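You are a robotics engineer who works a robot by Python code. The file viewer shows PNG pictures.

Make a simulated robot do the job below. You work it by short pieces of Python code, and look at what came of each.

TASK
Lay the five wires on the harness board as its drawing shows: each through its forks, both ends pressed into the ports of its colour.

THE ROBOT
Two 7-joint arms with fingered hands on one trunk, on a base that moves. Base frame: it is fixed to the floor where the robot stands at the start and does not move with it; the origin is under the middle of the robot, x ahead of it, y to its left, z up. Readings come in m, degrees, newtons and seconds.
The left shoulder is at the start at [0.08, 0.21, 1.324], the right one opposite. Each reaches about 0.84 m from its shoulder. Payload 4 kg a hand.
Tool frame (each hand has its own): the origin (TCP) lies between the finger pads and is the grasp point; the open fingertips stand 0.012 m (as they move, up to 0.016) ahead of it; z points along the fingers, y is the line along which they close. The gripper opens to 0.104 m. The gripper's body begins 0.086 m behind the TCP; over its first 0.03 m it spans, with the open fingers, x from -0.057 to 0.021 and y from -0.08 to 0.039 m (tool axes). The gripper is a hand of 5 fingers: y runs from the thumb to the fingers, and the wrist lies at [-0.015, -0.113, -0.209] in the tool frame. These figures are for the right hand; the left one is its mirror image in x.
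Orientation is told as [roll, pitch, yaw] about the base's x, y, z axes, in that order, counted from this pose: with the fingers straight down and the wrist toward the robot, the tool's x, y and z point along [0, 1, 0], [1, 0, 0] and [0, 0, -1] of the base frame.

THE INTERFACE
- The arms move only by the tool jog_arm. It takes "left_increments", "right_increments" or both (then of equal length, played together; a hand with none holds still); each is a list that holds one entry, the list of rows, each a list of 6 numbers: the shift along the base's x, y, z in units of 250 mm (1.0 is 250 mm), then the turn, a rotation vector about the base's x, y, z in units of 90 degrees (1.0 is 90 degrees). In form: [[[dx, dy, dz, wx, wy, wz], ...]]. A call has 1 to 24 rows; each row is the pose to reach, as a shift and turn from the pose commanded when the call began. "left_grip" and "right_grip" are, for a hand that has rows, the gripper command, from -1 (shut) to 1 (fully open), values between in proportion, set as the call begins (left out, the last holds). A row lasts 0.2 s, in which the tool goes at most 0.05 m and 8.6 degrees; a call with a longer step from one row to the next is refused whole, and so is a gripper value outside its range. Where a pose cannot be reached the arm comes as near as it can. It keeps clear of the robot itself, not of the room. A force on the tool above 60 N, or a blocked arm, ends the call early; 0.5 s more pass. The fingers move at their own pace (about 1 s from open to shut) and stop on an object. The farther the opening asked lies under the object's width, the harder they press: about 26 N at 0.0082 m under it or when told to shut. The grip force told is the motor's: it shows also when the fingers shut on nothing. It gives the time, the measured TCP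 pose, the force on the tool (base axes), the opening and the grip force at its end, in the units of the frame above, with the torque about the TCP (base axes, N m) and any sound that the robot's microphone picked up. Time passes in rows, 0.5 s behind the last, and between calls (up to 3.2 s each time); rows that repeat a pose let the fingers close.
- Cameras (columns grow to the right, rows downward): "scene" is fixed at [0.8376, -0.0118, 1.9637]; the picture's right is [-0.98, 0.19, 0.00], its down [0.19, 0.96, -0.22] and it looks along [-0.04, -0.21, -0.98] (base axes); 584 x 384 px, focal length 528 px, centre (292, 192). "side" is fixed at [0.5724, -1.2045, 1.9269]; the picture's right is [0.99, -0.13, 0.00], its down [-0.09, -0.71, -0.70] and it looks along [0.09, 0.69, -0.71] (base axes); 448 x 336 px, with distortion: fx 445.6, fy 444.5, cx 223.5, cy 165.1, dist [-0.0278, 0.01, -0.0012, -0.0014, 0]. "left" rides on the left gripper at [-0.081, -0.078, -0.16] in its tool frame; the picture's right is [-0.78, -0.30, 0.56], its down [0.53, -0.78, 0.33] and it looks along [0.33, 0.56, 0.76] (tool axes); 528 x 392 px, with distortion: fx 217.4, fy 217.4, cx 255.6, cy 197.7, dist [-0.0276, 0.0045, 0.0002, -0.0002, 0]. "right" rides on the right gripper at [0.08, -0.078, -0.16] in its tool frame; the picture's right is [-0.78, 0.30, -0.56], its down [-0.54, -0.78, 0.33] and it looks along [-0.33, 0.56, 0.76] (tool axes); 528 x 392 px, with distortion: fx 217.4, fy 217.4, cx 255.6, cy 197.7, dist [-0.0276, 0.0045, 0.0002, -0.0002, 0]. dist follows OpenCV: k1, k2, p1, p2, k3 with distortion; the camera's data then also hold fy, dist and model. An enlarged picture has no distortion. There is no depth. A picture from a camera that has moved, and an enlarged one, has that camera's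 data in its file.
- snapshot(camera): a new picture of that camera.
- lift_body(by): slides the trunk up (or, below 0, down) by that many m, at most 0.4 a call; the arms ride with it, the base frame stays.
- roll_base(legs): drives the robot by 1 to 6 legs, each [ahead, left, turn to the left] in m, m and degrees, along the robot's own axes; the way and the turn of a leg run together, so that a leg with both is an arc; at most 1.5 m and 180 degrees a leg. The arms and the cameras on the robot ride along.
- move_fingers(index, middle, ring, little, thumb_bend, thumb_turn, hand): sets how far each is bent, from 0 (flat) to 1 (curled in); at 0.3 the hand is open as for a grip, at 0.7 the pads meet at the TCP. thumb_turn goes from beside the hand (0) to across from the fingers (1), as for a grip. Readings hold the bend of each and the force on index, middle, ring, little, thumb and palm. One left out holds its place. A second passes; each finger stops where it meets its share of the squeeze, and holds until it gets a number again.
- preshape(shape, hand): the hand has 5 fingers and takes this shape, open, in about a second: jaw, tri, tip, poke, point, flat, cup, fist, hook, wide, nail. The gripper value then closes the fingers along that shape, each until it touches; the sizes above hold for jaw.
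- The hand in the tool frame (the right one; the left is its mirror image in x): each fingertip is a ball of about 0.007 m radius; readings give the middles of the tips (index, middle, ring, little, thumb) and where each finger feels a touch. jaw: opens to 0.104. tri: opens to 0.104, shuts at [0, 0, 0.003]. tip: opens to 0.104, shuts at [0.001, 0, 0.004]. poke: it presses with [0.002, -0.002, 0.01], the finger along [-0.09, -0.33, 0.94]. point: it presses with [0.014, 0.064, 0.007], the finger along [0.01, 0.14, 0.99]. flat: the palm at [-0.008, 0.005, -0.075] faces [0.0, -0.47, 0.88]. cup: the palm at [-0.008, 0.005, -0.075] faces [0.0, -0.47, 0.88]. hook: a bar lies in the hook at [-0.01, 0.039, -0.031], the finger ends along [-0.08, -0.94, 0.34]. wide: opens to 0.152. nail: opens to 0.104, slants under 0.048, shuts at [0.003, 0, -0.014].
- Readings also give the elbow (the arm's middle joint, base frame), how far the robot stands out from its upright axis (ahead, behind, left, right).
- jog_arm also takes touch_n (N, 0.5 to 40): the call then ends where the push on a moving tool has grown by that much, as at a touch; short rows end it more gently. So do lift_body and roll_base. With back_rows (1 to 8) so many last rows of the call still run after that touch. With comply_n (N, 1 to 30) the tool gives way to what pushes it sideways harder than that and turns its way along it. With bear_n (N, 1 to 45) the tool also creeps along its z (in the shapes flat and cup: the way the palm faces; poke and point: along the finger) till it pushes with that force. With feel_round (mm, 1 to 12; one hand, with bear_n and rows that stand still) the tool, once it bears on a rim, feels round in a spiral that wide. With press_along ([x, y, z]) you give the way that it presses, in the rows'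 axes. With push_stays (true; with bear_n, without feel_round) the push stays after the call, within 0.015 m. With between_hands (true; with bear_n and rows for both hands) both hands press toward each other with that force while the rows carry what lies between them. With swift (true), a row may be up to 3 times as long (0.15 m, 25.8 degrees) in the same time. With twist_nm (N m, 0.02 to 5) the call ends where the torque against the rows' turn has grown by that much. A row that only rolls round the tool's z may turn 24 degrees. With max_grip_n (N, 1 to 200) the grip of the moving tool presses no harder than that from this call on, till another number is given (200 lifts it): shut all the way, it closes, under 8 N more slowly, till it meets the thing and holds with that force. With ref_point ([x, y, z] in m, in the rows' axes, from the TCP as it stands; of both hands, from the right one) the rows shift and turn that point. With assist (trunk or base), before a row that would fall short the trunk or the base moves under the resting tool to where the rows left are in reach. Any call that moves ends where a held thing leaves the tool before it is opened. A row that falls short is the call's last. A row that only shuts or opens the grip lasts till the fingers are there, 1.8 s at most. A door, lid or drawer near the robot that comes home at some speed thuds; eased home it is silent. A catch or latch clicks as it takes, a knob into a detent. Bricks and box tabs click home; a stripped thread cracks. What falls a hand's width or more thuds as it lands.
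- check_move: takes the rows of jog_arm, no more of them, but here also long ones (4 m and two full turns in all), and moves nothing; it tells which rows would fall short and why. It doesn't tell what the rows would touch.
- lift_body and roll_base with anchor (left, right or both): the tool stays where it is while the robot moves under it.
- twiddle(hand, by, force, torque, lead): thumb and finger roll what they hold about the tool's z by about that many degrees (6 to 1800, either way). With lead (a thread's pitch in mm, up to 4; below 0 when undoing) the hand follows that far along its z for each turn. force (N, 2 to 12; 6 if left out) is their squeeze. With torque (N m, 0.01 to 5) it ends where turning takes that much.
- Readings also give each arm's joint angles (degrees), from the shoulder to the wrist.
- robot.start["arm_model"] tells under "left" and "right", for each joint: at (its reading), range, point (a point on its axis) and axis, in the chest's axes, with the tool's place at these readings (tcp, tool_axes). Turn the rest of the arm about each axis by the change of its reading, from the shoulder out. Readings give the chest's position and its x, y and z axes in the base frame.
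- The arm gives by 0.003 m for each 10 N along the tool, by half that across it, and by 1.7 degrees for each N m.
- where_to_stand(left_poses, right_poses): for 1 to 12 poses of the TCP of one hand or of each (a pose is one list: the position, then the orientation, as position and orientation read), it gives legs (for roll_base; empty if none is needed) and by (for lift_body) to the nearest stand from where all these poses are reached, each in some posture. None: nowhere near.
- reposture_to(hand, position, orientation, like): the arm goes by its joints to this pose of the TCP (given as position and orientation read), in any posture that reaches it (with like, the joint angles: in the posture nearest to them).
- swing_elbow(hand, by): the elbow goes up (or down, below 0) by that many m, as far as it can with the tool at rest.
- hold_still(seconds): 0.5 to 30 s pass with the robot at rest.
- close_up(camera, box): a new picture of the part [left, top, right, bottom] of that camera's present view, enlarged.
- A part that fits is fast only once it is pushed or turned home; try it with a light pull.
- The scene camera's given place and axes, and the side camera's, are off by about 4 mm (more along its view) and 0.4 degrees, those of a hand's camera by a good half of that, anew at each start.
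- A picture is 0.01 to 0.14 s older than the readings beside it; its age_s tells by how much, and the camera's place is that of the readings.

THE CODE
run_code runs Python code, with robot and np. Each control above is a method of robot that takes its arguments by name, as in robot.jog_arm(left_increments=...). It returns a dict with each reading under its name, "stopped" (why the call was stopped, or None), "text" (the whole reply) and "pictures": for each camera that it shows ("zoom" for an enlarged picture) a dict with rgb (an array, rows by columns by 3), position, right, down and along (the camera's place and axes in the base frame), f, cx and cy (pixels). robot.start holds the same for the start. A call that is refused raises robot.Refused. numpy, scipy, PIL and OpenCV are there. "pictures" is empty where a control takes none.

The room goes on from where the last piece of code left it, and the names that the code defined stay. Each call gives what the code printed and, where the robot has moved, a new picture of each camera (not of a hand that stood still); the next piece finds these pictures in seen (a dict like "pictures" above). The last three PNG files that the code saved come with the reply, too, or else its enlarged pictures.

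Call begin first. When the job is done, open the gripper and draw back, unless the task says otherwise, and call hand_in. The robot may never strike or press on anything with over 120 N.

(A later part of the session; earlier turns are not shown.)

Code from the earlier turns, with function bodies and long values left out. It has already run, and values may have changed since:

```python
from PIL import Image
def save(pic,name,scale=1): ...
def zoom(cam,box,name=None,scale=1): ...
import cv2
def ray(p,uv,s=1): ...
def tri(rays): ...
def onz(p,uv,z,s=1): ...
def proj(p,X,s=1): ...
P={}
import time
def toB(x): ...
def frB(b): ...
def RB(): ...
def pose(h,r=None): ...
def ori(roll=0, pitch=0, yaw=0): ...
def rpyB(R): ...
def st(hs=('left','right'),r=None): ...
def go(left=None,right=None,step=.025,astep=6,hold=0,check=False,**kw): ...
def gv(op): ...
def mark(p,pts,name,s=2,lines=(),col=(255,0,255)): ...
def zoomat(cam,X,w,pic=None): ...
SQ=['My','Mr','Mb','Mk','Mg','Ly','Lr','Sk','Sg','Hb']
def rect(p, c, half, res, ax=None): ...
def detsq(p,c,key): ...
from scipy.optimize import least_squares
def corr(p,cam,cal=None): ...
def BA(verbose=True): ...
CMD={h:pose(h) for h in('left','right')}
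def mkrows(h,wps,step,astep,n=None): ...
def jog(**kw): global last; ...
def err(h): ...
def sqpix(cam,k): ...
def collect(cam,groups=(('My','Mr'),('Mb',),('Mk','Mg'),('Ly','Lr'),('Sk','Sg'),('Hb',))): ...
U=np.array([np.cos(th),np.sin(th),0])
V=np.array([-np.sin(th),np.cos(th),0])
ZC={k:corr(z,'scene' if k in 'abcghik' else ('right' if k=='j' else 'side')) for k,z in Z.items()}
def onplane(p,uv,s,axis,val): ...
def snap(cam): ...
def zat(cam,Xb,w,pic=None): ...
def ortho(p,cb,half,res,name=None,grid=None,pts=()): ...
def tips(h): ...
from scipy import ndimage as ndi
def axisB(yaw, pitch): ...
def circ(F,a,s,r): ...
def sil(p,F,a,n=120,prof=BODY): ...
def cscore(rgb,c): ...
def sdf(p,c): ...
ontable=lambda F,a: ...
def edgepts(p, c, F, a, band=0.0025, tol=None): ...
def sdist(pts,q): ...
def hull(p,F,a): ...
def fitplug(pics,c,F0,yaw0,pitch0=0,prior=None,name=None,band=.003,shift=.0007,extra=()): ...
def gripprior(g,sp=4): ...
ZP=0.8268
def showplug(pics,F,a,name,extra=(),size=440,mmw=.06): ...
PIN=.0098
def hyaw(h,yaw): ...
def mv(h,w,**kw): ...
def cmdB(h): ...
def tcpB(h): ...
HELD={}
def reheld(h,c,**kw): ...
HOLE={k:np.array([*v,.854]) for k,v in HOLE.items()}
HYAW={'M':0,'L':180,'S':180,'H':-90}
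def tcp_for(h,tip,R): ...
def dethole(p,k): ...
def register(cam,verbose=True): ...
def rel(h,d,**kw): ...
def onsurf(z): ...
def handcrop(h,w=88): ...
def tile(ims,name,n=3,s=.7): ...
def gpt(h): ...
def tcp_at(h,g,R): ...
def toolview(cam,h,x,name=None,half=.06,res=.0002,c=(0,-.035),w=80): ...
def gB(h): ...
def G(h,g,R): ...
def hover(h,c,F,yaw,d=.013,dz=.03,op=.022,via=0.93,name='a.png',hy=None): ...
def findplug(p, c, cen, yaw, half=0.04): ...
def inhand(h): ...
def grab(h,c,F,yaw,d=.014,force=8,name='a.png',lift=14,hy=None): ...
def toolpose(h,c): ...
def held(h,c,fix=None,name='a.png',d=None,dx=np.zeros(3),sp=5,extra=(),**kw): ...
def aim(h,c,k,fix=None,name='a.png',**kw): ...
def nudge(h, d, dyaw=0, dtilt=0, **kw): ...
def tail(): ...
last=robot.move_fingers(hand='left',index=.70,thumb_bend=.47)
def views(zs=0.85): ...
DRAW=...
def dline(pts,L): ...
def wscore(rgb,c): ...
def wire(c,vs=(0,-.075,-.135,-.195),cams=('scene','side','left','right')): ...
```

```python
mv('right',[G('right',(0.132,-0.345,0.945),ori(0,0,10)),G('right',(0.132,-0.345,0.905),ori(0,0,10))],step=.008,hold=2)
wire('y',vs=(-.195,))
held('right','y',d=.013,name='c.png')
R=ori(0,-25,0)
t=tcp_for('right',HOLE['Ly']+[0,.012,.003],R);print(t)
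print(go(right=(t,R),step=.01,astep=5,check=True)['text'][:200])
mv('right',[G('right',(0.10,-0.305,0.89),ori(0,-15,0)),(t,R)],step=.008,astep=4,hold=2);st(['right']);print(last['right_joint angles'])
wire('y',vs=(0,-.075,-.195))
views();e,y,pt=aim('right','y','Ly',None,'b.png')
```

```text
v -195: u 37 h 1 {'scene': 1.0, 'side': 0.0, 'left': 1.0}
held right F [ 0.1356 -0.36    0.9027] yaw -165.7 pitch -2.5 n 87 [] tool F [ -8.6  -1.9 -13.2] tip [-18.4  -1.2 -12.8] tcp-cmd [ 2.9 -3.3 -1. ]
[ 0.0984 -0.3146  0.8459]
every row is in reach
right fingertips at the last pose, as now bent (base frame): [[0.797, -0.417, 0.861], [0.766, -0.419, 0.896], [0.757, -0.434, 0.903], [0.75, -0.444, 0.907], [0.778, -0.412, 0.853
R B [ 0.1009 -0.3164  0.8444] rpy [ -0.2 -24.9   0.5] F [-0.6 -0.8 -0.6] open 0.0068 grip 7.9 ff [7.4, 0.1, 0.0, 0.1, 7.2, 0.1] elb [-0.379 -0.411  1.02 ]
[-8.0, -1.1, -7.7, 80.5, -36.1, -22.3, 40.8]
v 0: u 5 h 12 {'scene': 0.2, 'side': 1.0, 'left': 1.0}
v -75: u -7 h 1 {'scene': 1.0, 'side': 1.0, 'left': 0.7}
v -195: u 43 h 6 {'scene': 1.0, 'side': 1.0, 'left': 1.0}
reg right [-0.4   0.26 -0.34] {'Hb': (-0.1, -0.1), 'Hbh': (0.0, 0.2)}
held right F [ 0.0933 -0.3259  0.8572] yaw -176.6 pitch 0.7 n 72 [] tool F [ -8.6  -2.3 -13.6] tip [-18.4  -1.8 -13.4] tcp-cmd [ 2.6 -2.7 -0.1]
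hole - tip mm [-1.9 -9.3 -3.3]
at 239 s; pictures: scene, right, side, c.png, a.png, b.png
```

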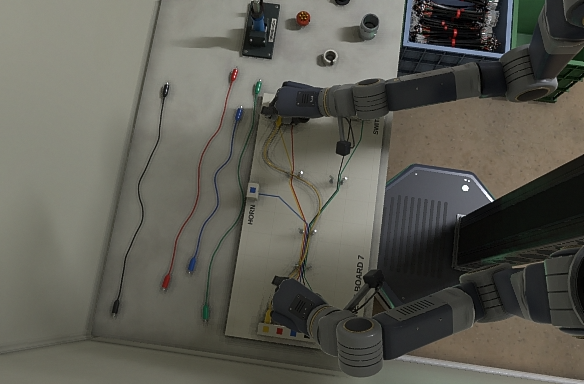

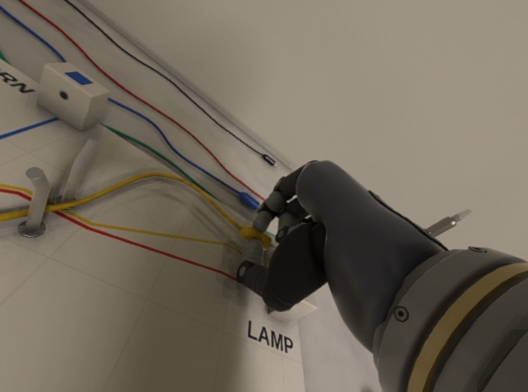

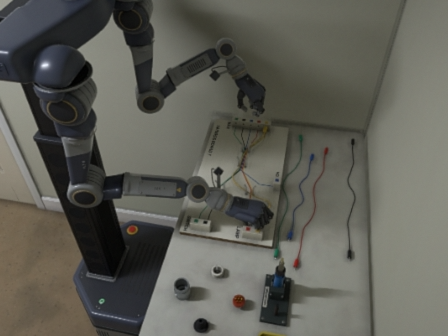

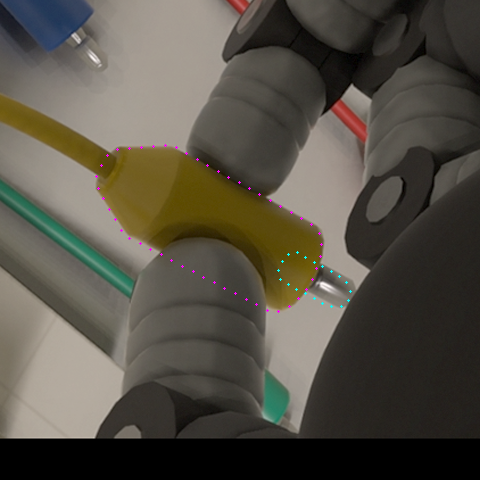

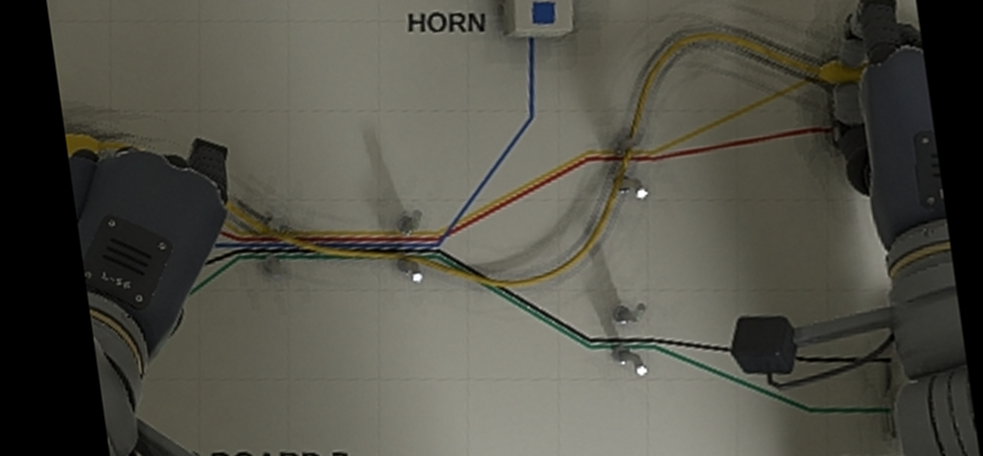

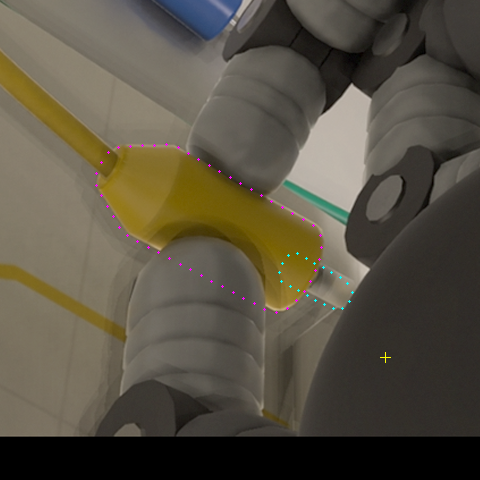

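```python
RES=.00025;ZBD=.8346
def hp(im):
    g=np.log(np.asarray(im).astype(np.float32).mean(2)+8);return cv2.GaussianBlur(g,(0,0),1.6)-cv2.GaussianBlur(g,(0,0),7)
def inimg(p,X,m=3):
    q=proj(p,X);Hh,Ww=p['rgb'].shape[:2];return ((q[:,0]>m)&(q[:,0]<Ww-m)&(q[:,1]>m)&(q[:,1]<Hh-m)&((X-p['position'])@p['along']>.03)).all()
PATCH=[]
def clearof(u,v):
    boxes=[(-.075,.075,.12,.15),(.045,.112,-.37,-.338),(-.112,-.045,-.37,-.338),(.112,.14,-.168,-.125),(-.02,.02,-.012,.006),(-.02,.02,-.09,-.068),(.026,.066,-.212,-.188),(-.07,-.03,-.212,-.188)]
    return all(not(a-.009<u<b+.009 and c-.009<v<d+.009) for a,b,c,d in boxes)
for u in np.arange(-.127,.128,.0125):
    for v in np.arange(-.368,.15,.0125):
        if not clearof(u,v): continue
        c=frB([u,v,ZBD]);cor=np.array([c+a*.012*U+b*.012*V for a in(-1,1) for b in(-1,1)])
        for k in 'abc':
            if inimg(ZC[k],cor):
                T=hp(rect(ZC[k],c,.014,RES)[0])[24:-24,24:-24]
                gy,gx=np.gradient(T);Hs=np.array([[(gx*gx).mean(),(gx*gy).mean()],[(gx*gy).mean(),(gy*gy).mean()]])
                if np.trace(Hs)>1.0e-6: PATCH.append((c,T,Hs))
                break
print(len(PATCH),np.percentile([np.trace(p[2]) for p in PATCH],[10,50,90]))
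def register(cam,verbose=True,rad=.16):
    pic=snap(cam);Hh,Ww=pic['rgb'].shape[:2];obs=[];tp=pose(cam)[0];pob=[]
    tiles=[corr(zoom(cam,[l,t,l+176,t+131]),cam) for l in(0,117,235,352) for t in(0,87,174,261)]
    def best(X):
        q=proj(pic,X)[0]
        return min(tiles,key=lambda z:np.abs((proj(z,X)[0]-[Ww/2,Hh/2])/[Ww,Hh]).max())
    for k in SQ:
        X=(P[k]+frB(HOLE[k]))/2
        if not inimg(pic,X[None],-10) or np.linalg.norm(X-tp)>.22: continue
        o=detsq(best(P[k]),P[k],k)
        if o is not None: obs.append((k,best(P[k]),P[k],o[0]))
        Xh=frB(HOLE[k]);o=dethole(best(Xh),k)
        if o is not None: obs.append((k+'h',best(Xh),Xh,o))
    for c,T,Hs in PATCH:
        if np.linalg.norm(c-tp)>rad or not inimg(pic,c[None],8): continue
        z=best(c)
        if not inimg(z,np.array([c+a*.010*U+b*.010*V for a in(-1,1) for b in(-1,1)]),0): continue
        I=hp(rect(z,c,.016,RES)[0])[16:-16,16:-16];m=cv2.matchTemplate(I,T,cv2.TM_CCOEFF_NORMED);n=m.shape[0]//2
        yy,xx=np.mgrid[:m.shape[0],:m.shape[1]];j,i=np.unravel_index(np.argmax(m-((yy-n)**2+(xx-n)**2)*2e-4),m.shape)
        if m[j,i]<.75 or not(0<i<2*n and 0<j<2*n): continue
        w,ev=np.linalg.eigh(Hs);gq=np.array([m[j,i+1]-m[j,i-1],m[j+1,i]-m[j-1,i]])/2
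        hxy=(m[j+1,i+1]-m[j+1,i-1]-m[j-1,i+1]+m[j-1,i-1])/4;Hq=np.array([[m[j,i+1]-2*m[j,i]+m[j,i-1],hxy],[hxy,m[j+1,i]-2*m[j,i]+m[j-1,i]]])
        d=np.array([i-n,j-n])+np.clip(np.linalg.solve(-Hq+np.eye(2)*2e-3,gq),-1,1)
        Xs=c+d[0]*RES*(-V)+d[1]*RES*(-U)
        for a in([1,0] if w[0]>.3*w[1] else [1]): pob.append((c,Xs,ev[0,a]*(-V)+ev[1,a]*(-U)))
    o0=pic['position']
    def res(x,raw=False):
        out=[];dx=x/1000
        for k,z,X,uv in obs:
            e=(proj(z,X-dx)[0]-uv)/z['f']*((X-z['position'])@z['along'])*1000
            out+=list(e if raw else e/(.1+2*np.linalg.norm(X-tp)))
        for c,Xs,nv in pob:
            d=Xs-o0;Xn=o0+dx+d*(ZBD-o0[2]-dx[2])/d[2];e=(Xn-c)@nv*1000
            out.append(e if raw else e/(.35+3*np.linalg.norm(c-tp)))
        return np.array(out) if raw else np.r_[out,x/1.0]
    s=least_squares(lambda y:res(y-100),np.full(3,100.),loss='cauchy',f_scale=1.5);x=s.x-100
    e=res(x,True);n=2*len(obs)
    if verbose: print('reg',cam,(x@RB()).round(2),'sd',np.sqrt(np.diag(RB().T@np.linalg.inv(s.jac.T@s.jac)@RB())).round(2),[o[0] for o in obs],np.abs(e[:n]).max().round(1) if n else '',len(pob),'patch med',np.median(np.abs(e[n:])).round(2) if pob else '')
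    return x/1000
t0=time.time()
e,y,pt=aim('right','y','Ly',None,'b.png');print(time.time()-t0)
def check(fix,k,e,y,pt,name='c.png'):
    z=zat(fix,HOLE[k],75 if fix=='side' else 98);showplug([z],HOLE[k]-e-axisB(y,pt)*PIN,axisB(y,pt),name,extra=[HOLE[k]])
check('scene','Ly',e,y,pt)
```

```text
638 [0.     0.     0.0088]
reg right [-0.47  0.23 -0.35] sd [0.17 0.13 0.19] ['Hb', 'Hbh'] 0.2 58 patch med 0.06
held right F [ 0.0931 -0.3258  0.8573] yaw -177.2 pitch 1.3 n 71 [] tool F [ -8.5  -2.4 -13.8] tip [-18.3  -1.9 -13.8] tcp-cmd [ 2.5 -2.7 -0.1]
hole - tip mm [-1.6 -9.4 -3.5]
19.86735486984253
at 239 s; pictures: b.png, c.png
```

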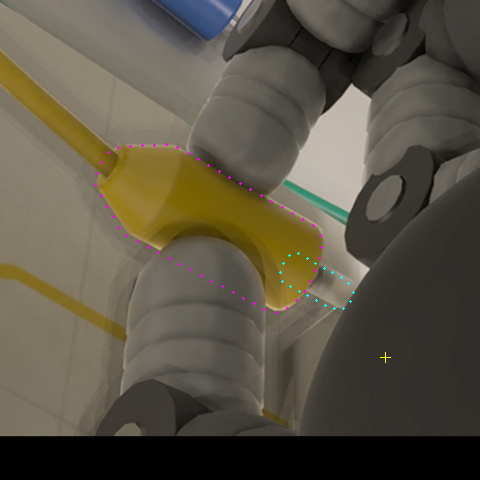

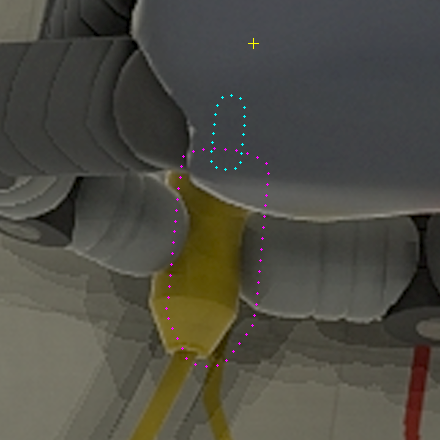

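```python
GP={'left':np.array([-.003,-.0014,-.0133]),'right':np.array([.003,-.0008,-.0113])}
def held(h,c,fix=None,name='a.png',d=None,dx=np.zeros(3),sp=5,extra=(),show=None,**kw):
    g,Rb=inhand(h);sg=1 if h=='left' else -1
    p0=zat(h,g,88);p0=dict(p0,position=p0['position']+dx);pics=[p0]
    tp,R=toolpose(h,p0);Rb=RB().T@R;g=toB(tp+R@GP[h]);tb=toB(tp)
    if fix: pics.append(zat(fix,g,75 if fix=='side' else 98))
    if d: HELD[h]=(GP[h]+[sg*d,0,0],np.array([sg,0,0.]))
    Ft,at=HELD[h]
    a=Rb@at;y0=np.degrees(np.arctan2(-a[0],a[1]));p0=np.degrees(np.arcsin(a[2]))
    def prior(F,a):
        e=Rb.T@(g-F-a*((g-F)@a));return np.array([e[1]/.0007,e[2]/.0004,np.degrees((Rb.T@a)[2])/sp])
    F,y,pt,q,sh=fitplug(pics,c,tb+Rb@Ft,y0,p0,prior,None,shift=.0002,**kw)
    if show: pics.append(zat(show,g,75 if show=='side' else 98))
    if name: showplug(pics,F,axisB(y,pt),name,extra=extra,size=440,mmw=.06)
    Ft=Rb.T@(F-tb);at=Rb.T@axisB(y,pt);HELD[h]=(Ft,at)
    print('held',h,'F',F,'yaw',y,'pitch',pt,'n',q,sh,'tool F',(Ft*1000).round(1),'tip',((Ft+at*PIN)*1000).round(1),'tcp-cmd',((tb-cmdB(h))*1000).round(1))
    return F,y,pt
e,y,pt=aim('right','y','Ly','scene',d=.013)
```

```text
reg right [-0.46  0.23 -0.35] sd [0.17 0.13 0.19] ['Hb', 'Hbh'] 0.2 59 patch med 0.06
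held right F [ 0.0955 -0.3276  0.8556] yaw -178.1 pitch 2.0 n 123 [0.17 0.14] tool F [-10.2  -0.9 -11.2] tip [-20.   -0.5 -11.3] tcp-cmd [ 2.5 -2.7 -0.1]
hole - tip mm [-3.9 -7.6 -1.9]
at 239 s; pictures: a.png
```

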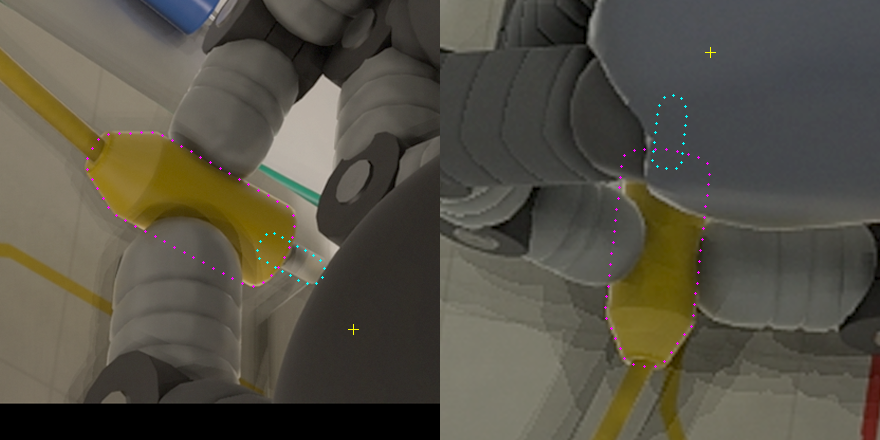

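```python
nudge('right',(-3.9,-4.5,-1.9),dyaw=-1.5,dtilt=-1,step=.002,astep=1,hold=1);st(['right'])
e,y,pt=aim('right','y','Ly','scene')
```

```text
R B [ 0.0966 -0.3216  0.8435] rpy [  0.8 -24.8  -1.1] F [-0.1 -0.  -0.7] open 0.0068 grip 7.7 ff [7.4, 0.0, 0.0, 0.1, 7.2, 0.1] elb [-0.387 -0.412  1.024]
reg right [-0.88  0.66 -0.53] sd [0.17 0.13 0.19] ['Hb', 'Hbh'] 0.3 59 patch med 0.04
held right F [ 0.0903 -0.3317  0.8533] yaw -178.9 pitch 0.9 n 129 [0.21 0.  ] tool F [-10.1  -0.9 -11.3] tip [-19.9  -0.5 -11.3] tcp-cmd [ 1.  -2.5 -0.8]
hole - tip mm [ 1.6 -3.5  0.6]
at 240 s; pictures: scene, right, side, a.png
```

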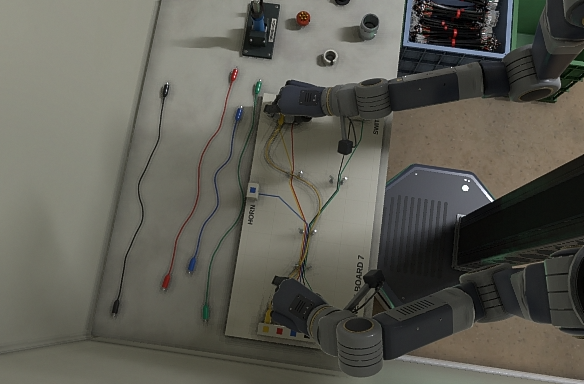

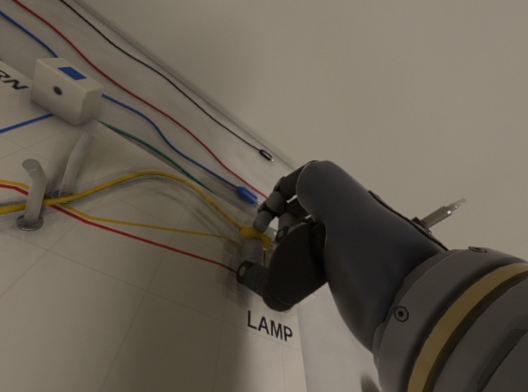

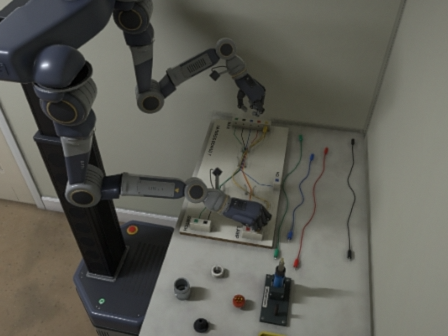

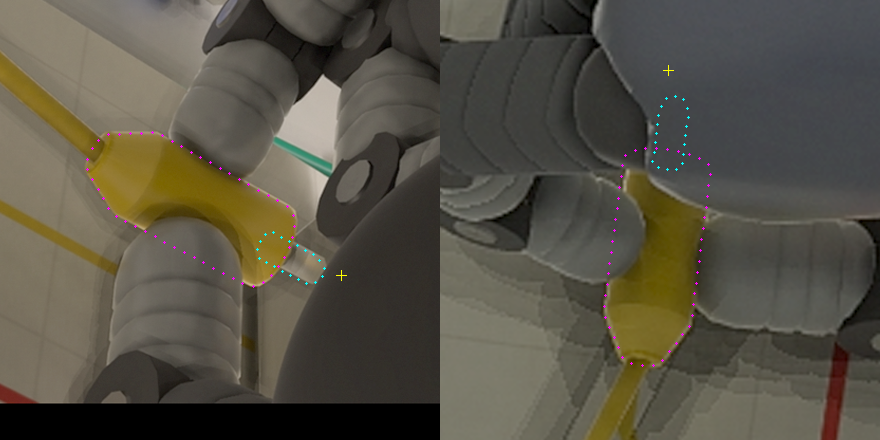

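```python
rel('right',(1.2,-1.5,.5),step=.002,hold=1)
e,y,pt=aim('right','y','Ly','scene',name=None)
rel('right',(e[0]*600,-10,e[2]*600),step=.001,touch_n=3);st(['right'])
e,y,pt=aim('right','y','Ly','scene')
```

```text
reg right [-1.18  0.17 -1.89] sd [0.18 0.13 0.2 ] ['Hb', 'Hbh'] 0.4 59 patch med 0.08
held right F [ 0.0917 -0.3325  0.8539] yaw -179.0 pitch 1.0 n 124 [ 0.24 -0.02] tool F [-10.1  -0.9 -11.1] tip [-19.8  -0.5 -11.2] tcp-cmd [ 1.1 -1.8 -0.4]
hole - tip mm [ 0.1 -2.7 -0.1]
STOPPED stopped in row 9 (right hand): the force on the tool changed by as much as was asked; the commanded pose now lies on the row's line, as far along as the tool got
resync right [ 0.0963 -0.3306  0.8448] [ 0.0986 -0.3276  0.8437]
R B [ 0.0986 -0.3276  0.8437] rpy [  0.8 -24.8  -1.1] F [-0.3  0.8 -0.7] open 0.0062 grip 7.8 ff [6.2, 0.0, 0.1, 0.0, 5.9, 0.1] elb [-0.385 -0.412  1.02 ]
{'stopped': "stopped in row 9 (right hand): the force on the tool changed by as much as was asked; the commanded pose now lies on the row's line, as far along as the tool got"}
reg right [-0.3  -0.86 -1.33] sd [0.17 0.12 0.2 ] ['Hb', 'Hbh'] 0.5 66 patch med 0.06
held right F [ 0.0924 -0.3379  0.8537] yaw -177.8 pitch -1.2 n 135 [0.23 0.05] tool F [ -9.6  -0.9 -10.5] tip [-19.4  -0.4 -10.2] tcp-cmd [-0.8 -0.6  1. ]
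hole - tip mm [-0.8  2.7  0.5]
at 243 s; pictures: scene, right, side, a.png
```

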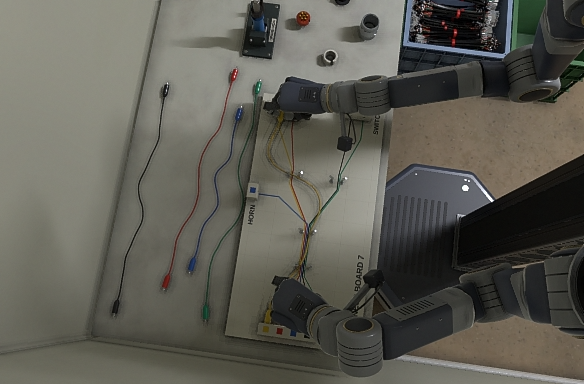

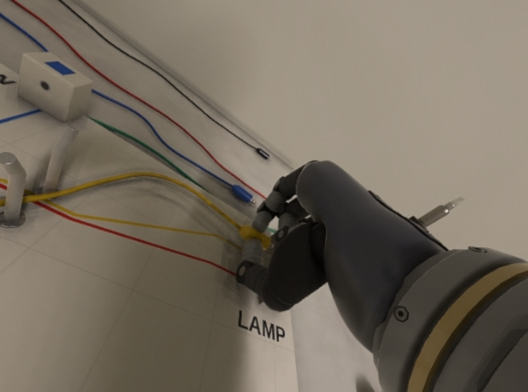

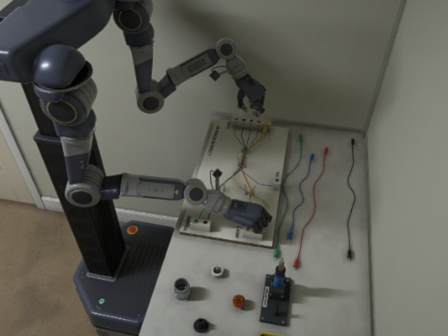

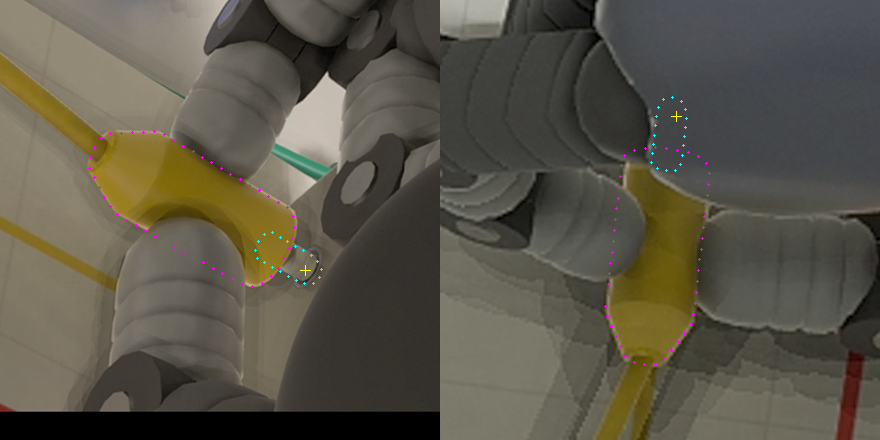

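```python
def press(h,k,dist=17,tn=15):
    a=axisB(HYAW[k[0]],0)
    rel(h,(0,0,0),**{h+'_grip':-1},max_grip_n=14,hold=2)
    rel(h,a*dist,step=.001,touch_n=tn);st([h]);return last.get('heard')
press('right','Ly')
e,y,pt=aim('right','y','Ly','scene')
```

```text
STOPPED stopped in row 17 (right hand): the force on the tool changed by as much as was asked; the commanded pose now lies on the row's line, as far along as the tool got
resync right [ 0.0986 -0.3446  0.8437] [ 0.0972 -0.3355  0.8447]
R B [ 0.0972 -0.3355  0.8447] rpy [  0.7 -25.1  -0.8] F [-1.3  4.5 -0.8] open 0.0054 grip 14.2 ff [12.8, 0.1, 0.0, 0.1, 13.6, 0.1] elb [-0.387 -0.412  1.026]
{'stopped': "stopped in row 17 (right hand): the force on the tool changed by as much as was asked; the commanded pose now lies on the row's line, as far along as the tool got"}
reg right [ 0.51  0.43 -0.33] sd [0.17 0.11 0.18] ['Hb', 'Hbh'] 0.3 70 patch med 0.05
held right F [ 0.0919 -0.3411  0.8543] yaw -176.0 pitch -2.0 n 134 [ 0.27 -0.11] tool F [ -5.6  -0.4 -10.1] tip [-15.3   0.2  -9.5] tcp-cmd [-0.6  0.   0.7]
hole - tip mm [-0.6  5.9  0.1]
at 248 s; pictures: scene, right, side, a.png
```

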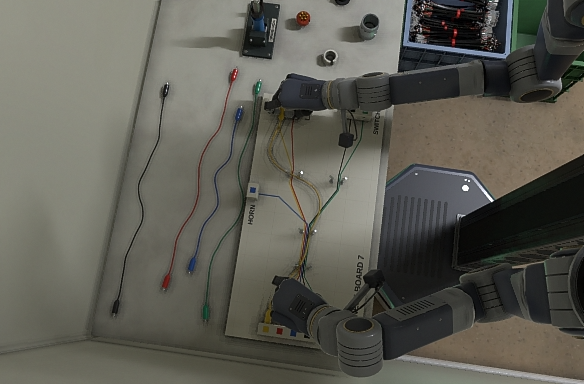

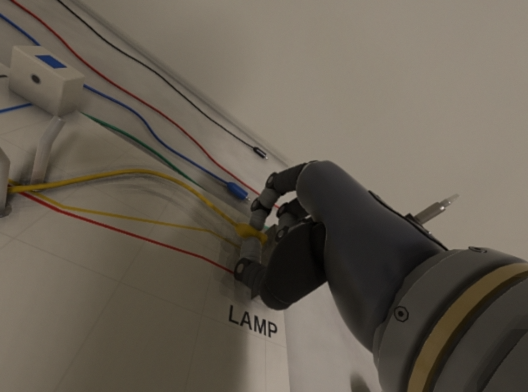

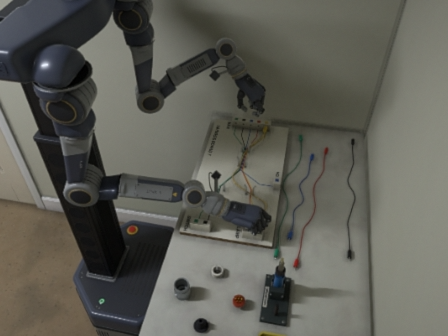

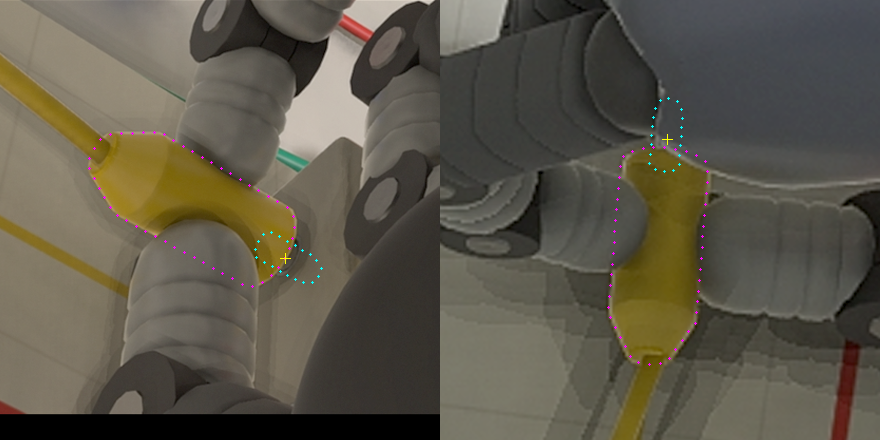

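```python
print(last['right_fingertips'],last['right_touch'])
rel('right',(0,-12,0),step=.001,touch_n=15);st(['right'])
e,y,pt=aim('right','y','Ly','scene')
```

```text
[[0.0065, 0.0076, -0.0135], [-0.0072, -0.0033, -0.0584], [-0.0247, -0.0038, -0.0663], [-0.0369, -0.0051, -0.0704], [0.005, -0.0119, -0.0146]] [[0.0069, 0.0041, -0.0143], None, None, None, [0.0065, -0.0069, -0.0154]]
resync right [ 0.0972 -0.3475  0.8447] [ 0.0987 -0.3395  0.8458]
R B [ 0.0987 -0.3395  0.8458] rpy [  1.1 -25.3  -1.3] F [-1.4 17.8 -1. ] open 0.0054 grip 13.9 ff [12.9, 0.0, 0.0, 0.0, 19.8, 0.0] elb [-0.391 -0.41   1.023]
reg right [-1.11  1.06 -0.06] sd [0.17 0.11 0.19] ['Hb', 'Hbh'] 0.4 70 patch med 0.05
held right F [ 0.092  -0.3422  0.8546] yaw -176.4 pitch -4.6 n 140 [0.17 0.09] tool F [ -2.   -1.1 -10.2] tip [-11.7  -0.7  -9.3] tcp-cmd [-1.3 -0.6  0.2]
hole - tip mm [-0.6  7.   0.1]
at 251 s; pictures: scene, right, side, a.png
```

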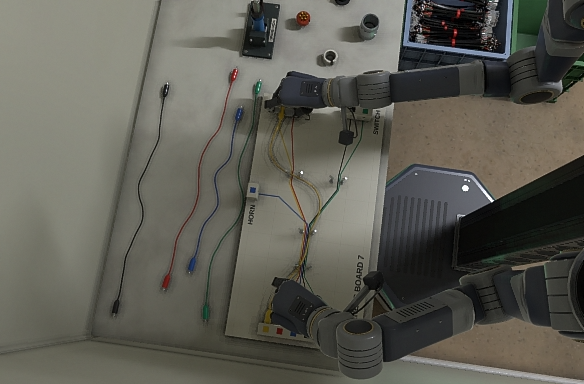

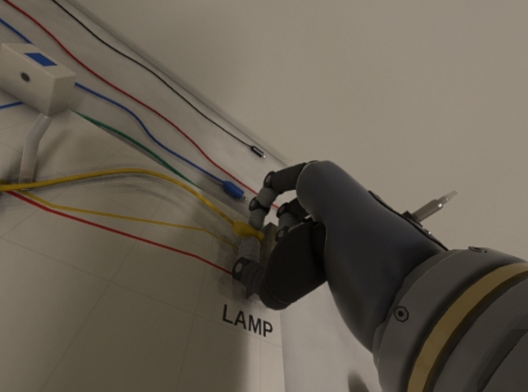

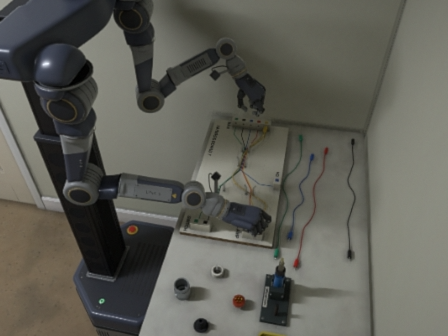

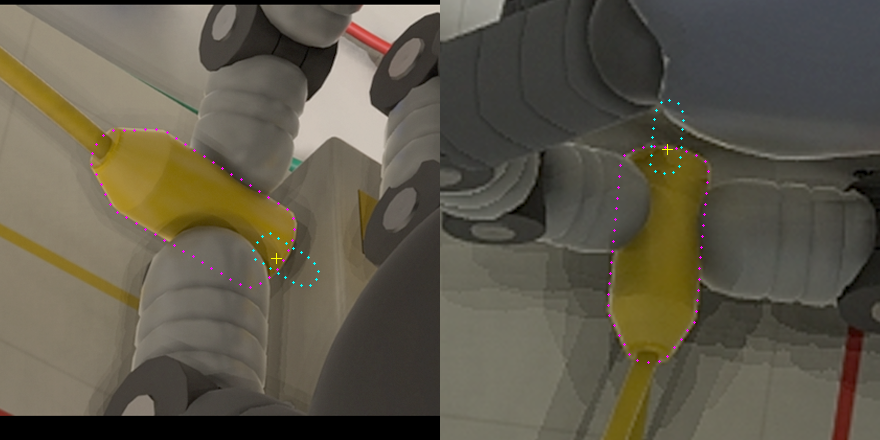

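```python
CMD['right']=(frB([0.0972,-0.3475,0.8447]),CMD['right'][1])
rel('right',(0,10,0),step=.002,hold=1);st(['right'])
rel('right',(0,0,0),right_grip=gv(.017),hold=3);st(['right'])
rel('right',(0,8,0),step=.002,hold=1);st(['right'])
dx=register('right');p0=zat('right',HOLE['Ly']+[0,.015,0],88);p0=dict(p0,position=p0['position']+dx)
o=fitplug([p0,zat('scene',HOLE['Ly'],98)],'y',(.092,-.342,.854),182,0,None,'a.png',shift=.0002);print(o)
tp,R=toolpose('right',p0);print('grip pt',toB(tp+R@GP['right']))
```

```text
R B [ 0.0966 -0.3409  0.845 ] rpy [  1.  -25.   -1.8] F [-0.1  2.9 -0.4] open 0.0052 grip 13.7 ff [15.1, 0.0, 0.0, 0.0, 18.8, 0.1] elb [-0.389 -0.411  1.026]
R B [ 0.0972 -0.3384  0.8441] rpy [  1.  -24.9  -1.5] F [-0.3  3.5  0.8] open 0.0197 grip 0.0 ff [0.0, 0.0, 0.1, 0.0, 3.5, 0.1] elb [-0.389 -0.413  1.022]
R B [ 0.0975 -0.3304  0.8433] rpy [  1.2 -24.9  -1.4] F [-0.5  0.7  1.1] open 0.0172 grip 0.1 ff [0.0, 0.9, 0.1, 0.0, 0.0, 0.1] elb [-0.387 -0.409  1.024]
reg right [-0.52  0.33 -0.81] sd [0.18 0.12 0.19] ['Hb', 'Hbh'] 0.4 69 patch med 0.06
(array([ 0.0924, -0.3423,  0.8538]), np.float64(184.8), np.float64(-2.1), 131, array([0.04, 0.1 ]))
grip pt [ 0.0921 -0.3283  0.8546]
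at 256 s; pictures: scene, right, side, a.png
```

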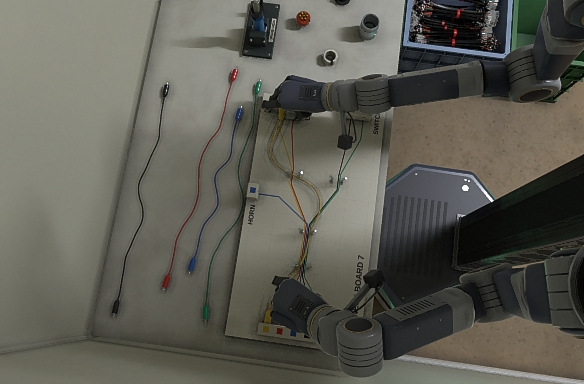

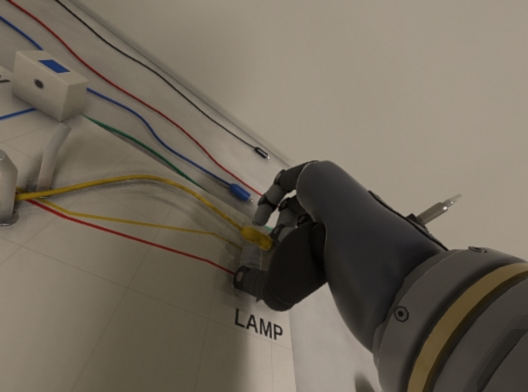

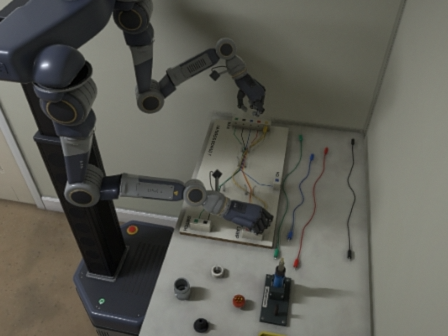

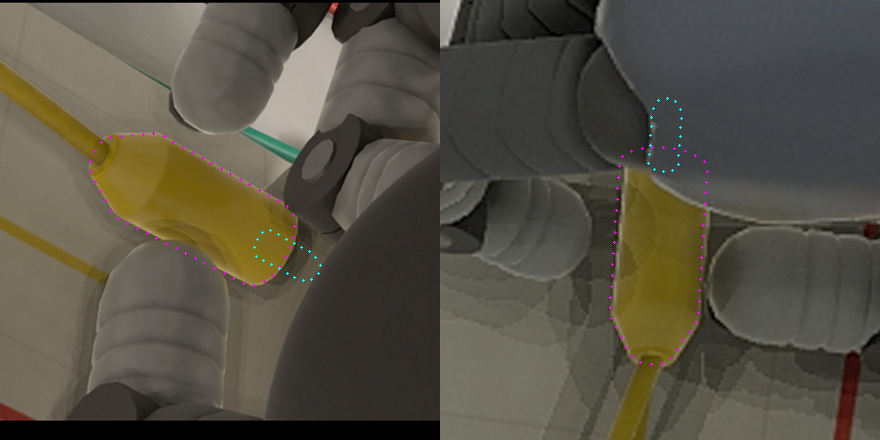

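```python
rel('right',(0,4.5,-.5),step=.002,hold=1)
rel('right',(0,0,0),right_grip=-1,max_grip_n=18,hold=4);st(['right'])
rel('right',(0,-13,0),step=.001,touch_n=18);st(['right'])
e,y,pt=aim('right','y','Ly','scene',d=.014)
```

```text
R B [ 0.0985 -0.3282  0.8437] rpy [  1.2 -24.9  -1.4] F [-1.9 -0.9  0.4] open 0.0058 grip 18.0 ff [13.6, 0.1, 0.0, 0.1, 15.0, 0.0] elb [-0.389 -0.41   1.025]
R B [ 0.0974 -0.3324  0.8448] rpy [  1.1 -25.1  -1. ] F [-0.3 11.5 -0.3] open 0.0058 grip 17.9 ff [14.4, 0.1, 0.0, 0.0, 14.0, 0.0] elb [-0.388 -0.411  1.022]
{'heard': 'snap'}
reg right [-0.59  0.11 -0.24] sd [0.17 0.11 0.18] ['Hb', 'Hbh'] 0.3 73 patch med 0.04
held right F [ 0.0926 -0.3447  0.8544] yaw 183.2 pitch -4.1 n 112 [ 0.06 -0.06] tool F [-11.8  -0.6 -10.4] tip [-21.6  -0.2  -9.6] tcp-cmd [0.5 5.1 1.2]
hole - tip mm [-1.1  9.5  0.3]
at 262 s; pictures: scene, right, side, a.png
```

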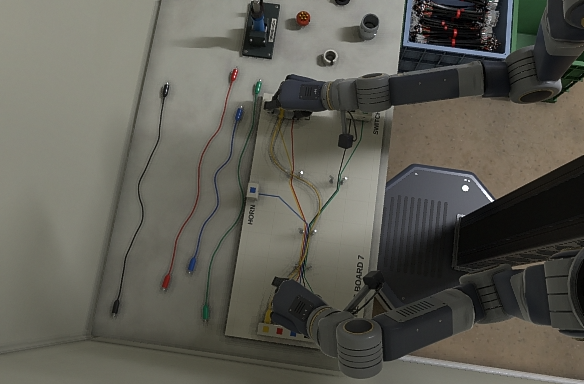

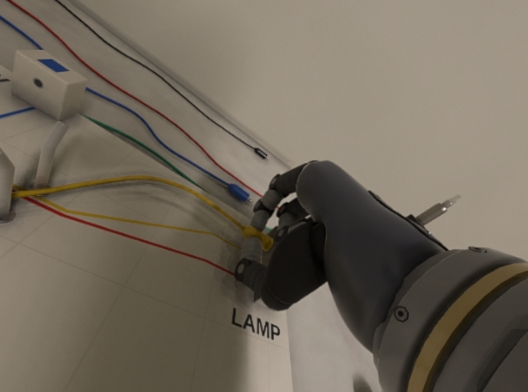

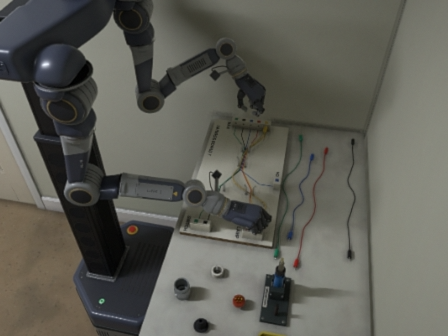

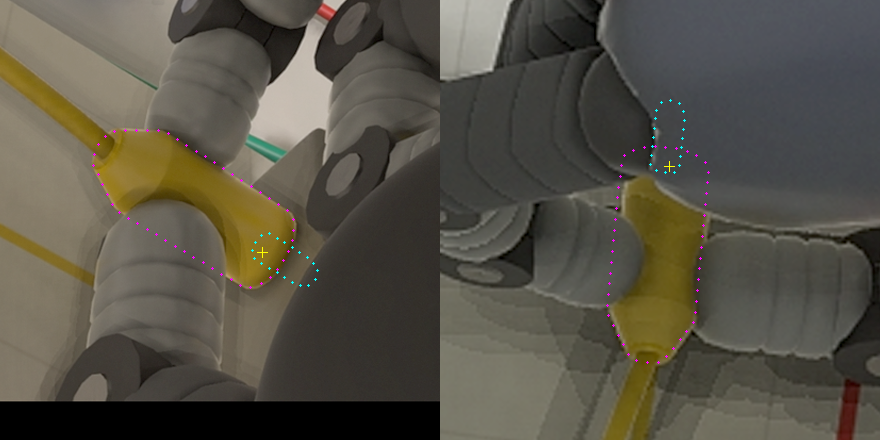

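```python
def release(h,k,back=9):
    a=axisB(HYAW[k[0]],0);fa=lambda:float(np.array(last[h+'_contact_force'])@RB()@a)
    rel(h,-a*back,step=.002,hold=2);print('axial',round(fa(),1));moved=0
    while fa()<2.5 and moved<8:
        rel(h,-a*2,step=.002,hold=2);moved+=2;print('axial',round(fa(),1))
    rel(h,a*2,step=.002,hold=1)
    rel(h,(0,0,0),**{h+'_grip':gv(.018)},hold=3);st([h])
    up=-(RB().T@CMD[h][1])[:,2]
    rel(h,up*14-a*2,step=.004);rel(h,(0,0,35),step=.012);st([h])
release('right','Ly')
go(left=G('left',(-0.12,0.08,1.0),ori()),right=G('right',(-0.08,-0.38,1.0),ori()),hold=1)
def top(name='a.png'):
    z=zat('scene',(0.13,-0.14,.83),500);ortho(z,(0.135,-0.14,0.83),(.34,.29),.00065,name,.05)
top()
```

```text
axial -1.5
axial 2.1
axial 4.3
R B [ 0.0979 -0.3268  0.8421] rpy [  1.1 -24.9  -1.6] F [ 0.2  0.9 -0.2] open 0.0183 grip 0.2 ff [0.0, 0.2, 0.1, 0.0, 0.0, 0.2] elb [-0.386 -0.411  1.023]
R B [ 0.0908 -0.3271  0.8908] rpy [  1.1 -24.9  -1.6] F [ 0.3  0.1 -0.7] open 0.0183 grip 0.1 ff [0.0, 0.0, 0.0, 0.0, 0.1, 0.0] elb [-0.394 -0.412  1.024]
at 271 s; pictures: scene, right, left, side, a.png
```

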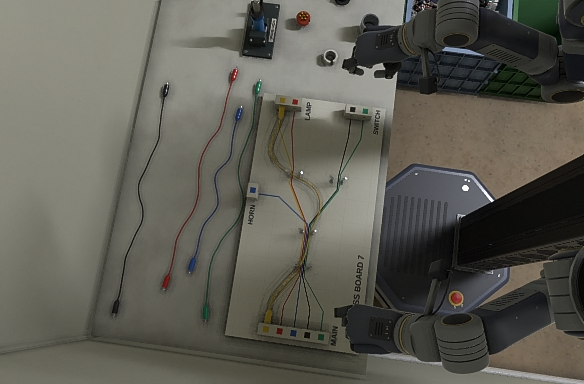

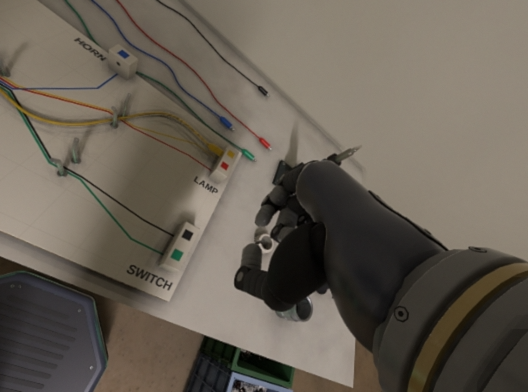

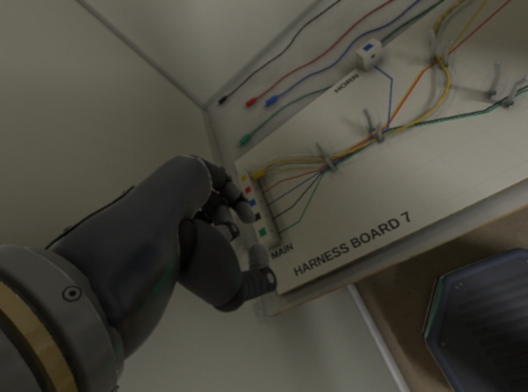

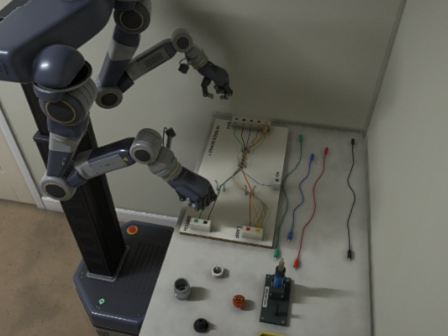

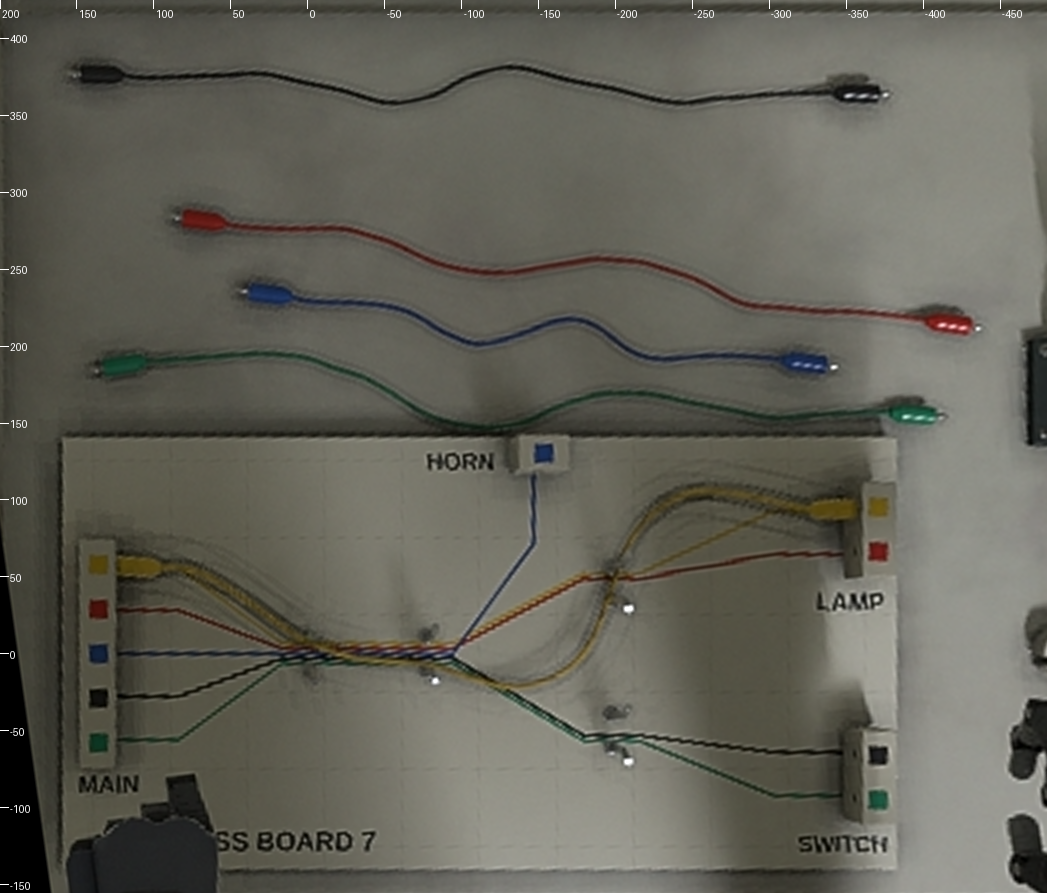

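```python
FR={}
for h,c,cen,yw in[('left','r',(.282,.07,ZP),0),('right','r',(.214,-.419,ZP),180)]:
    FR[h]=findplug(zat('scene',cen,98),c,cen,yw);print(FR[h])
go(left=G('left',(0.05,0.06,1.07),ori()),right=G('right',(0.03,-0.36,1.07),ori()))
def lift(by):
    global last
    last=robot.lift_body(by=by)
    for h in CMD: CMD[h]=pose(h)
    print(last['stopped'],last['chest position'])
lift(-.10);st()
for h in FR:
    g=FR[h][0]-axisB(FR[h][1],0)*.017
    print(mv(h,G(h,g,ori(0,0,hyaw(h,FR[h][1]))),check=True)['text'][:150])
o=hover('left','r',FR['left'][0],FR['left'][1],d=.017,via=.92,dz=.035)
```

```text
(array([0.2841, 0.0819, 0.8268]), np.float64(-8.8), np.float64(-0.1), 89, array([], dtype=float64))
(array([ 0.2133, -0.43  ,  0.8268]), np.float64(172.9), np.float64(-0.0), 78, array([], dtype=float64))
None [0.3316, -0.134, 1.2247]
L B [0.0516 0.0657 0.9535] rpy [-0.1 -0.   0.3] F [ 0.1  0.1 -0.6] open 0.0199 grip 0.1 ff [0.0, 0.1, 0.0, 0.0, 0.0, 0.0] elb [-0.254  0.021  0.939]
R B [ 0.0319 -0.364   0.9541] rpy [-0.2  0.6 -0.4] F [ 0.4  1.5 -0.9] open 0.0183 grip 0.1 ff [0.0, 0.1, 0.1, 0.1, 0.0, 0.0] elb [-0.275 -0.397  0.936]
every row is in reach
left fingertips at the last pose, as now bent (base frame): [[1.104, -0.123, 0.826], [1.09, -0.104, 0.86], [1.095, -0.088, 0.868
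every row is in reach
right fingertips at the last pose, as now bent (base frame): [[0.888, -0.556, 0.826], [0.863, -0.558, 0.859], [0.853, -0.57, 0.8
L B [0.2816 0.0691 0.8472] rpy [ 0.   0.  -8.9] F [-0.1  0.1 -0.6] open 0.0209 grip 0.0 ff [0.0, 0.0, 0.0, 0.0, 0.0, 0.1] elb [-0.126  0.042  1.026]
(array([0.2816, 0.0802, 0.8268]), np.float64(-6.9), np.float64(0.0), 54, array([], dtype=float64))
at 280 s; pictures: scene, right, left, side, a.png
```

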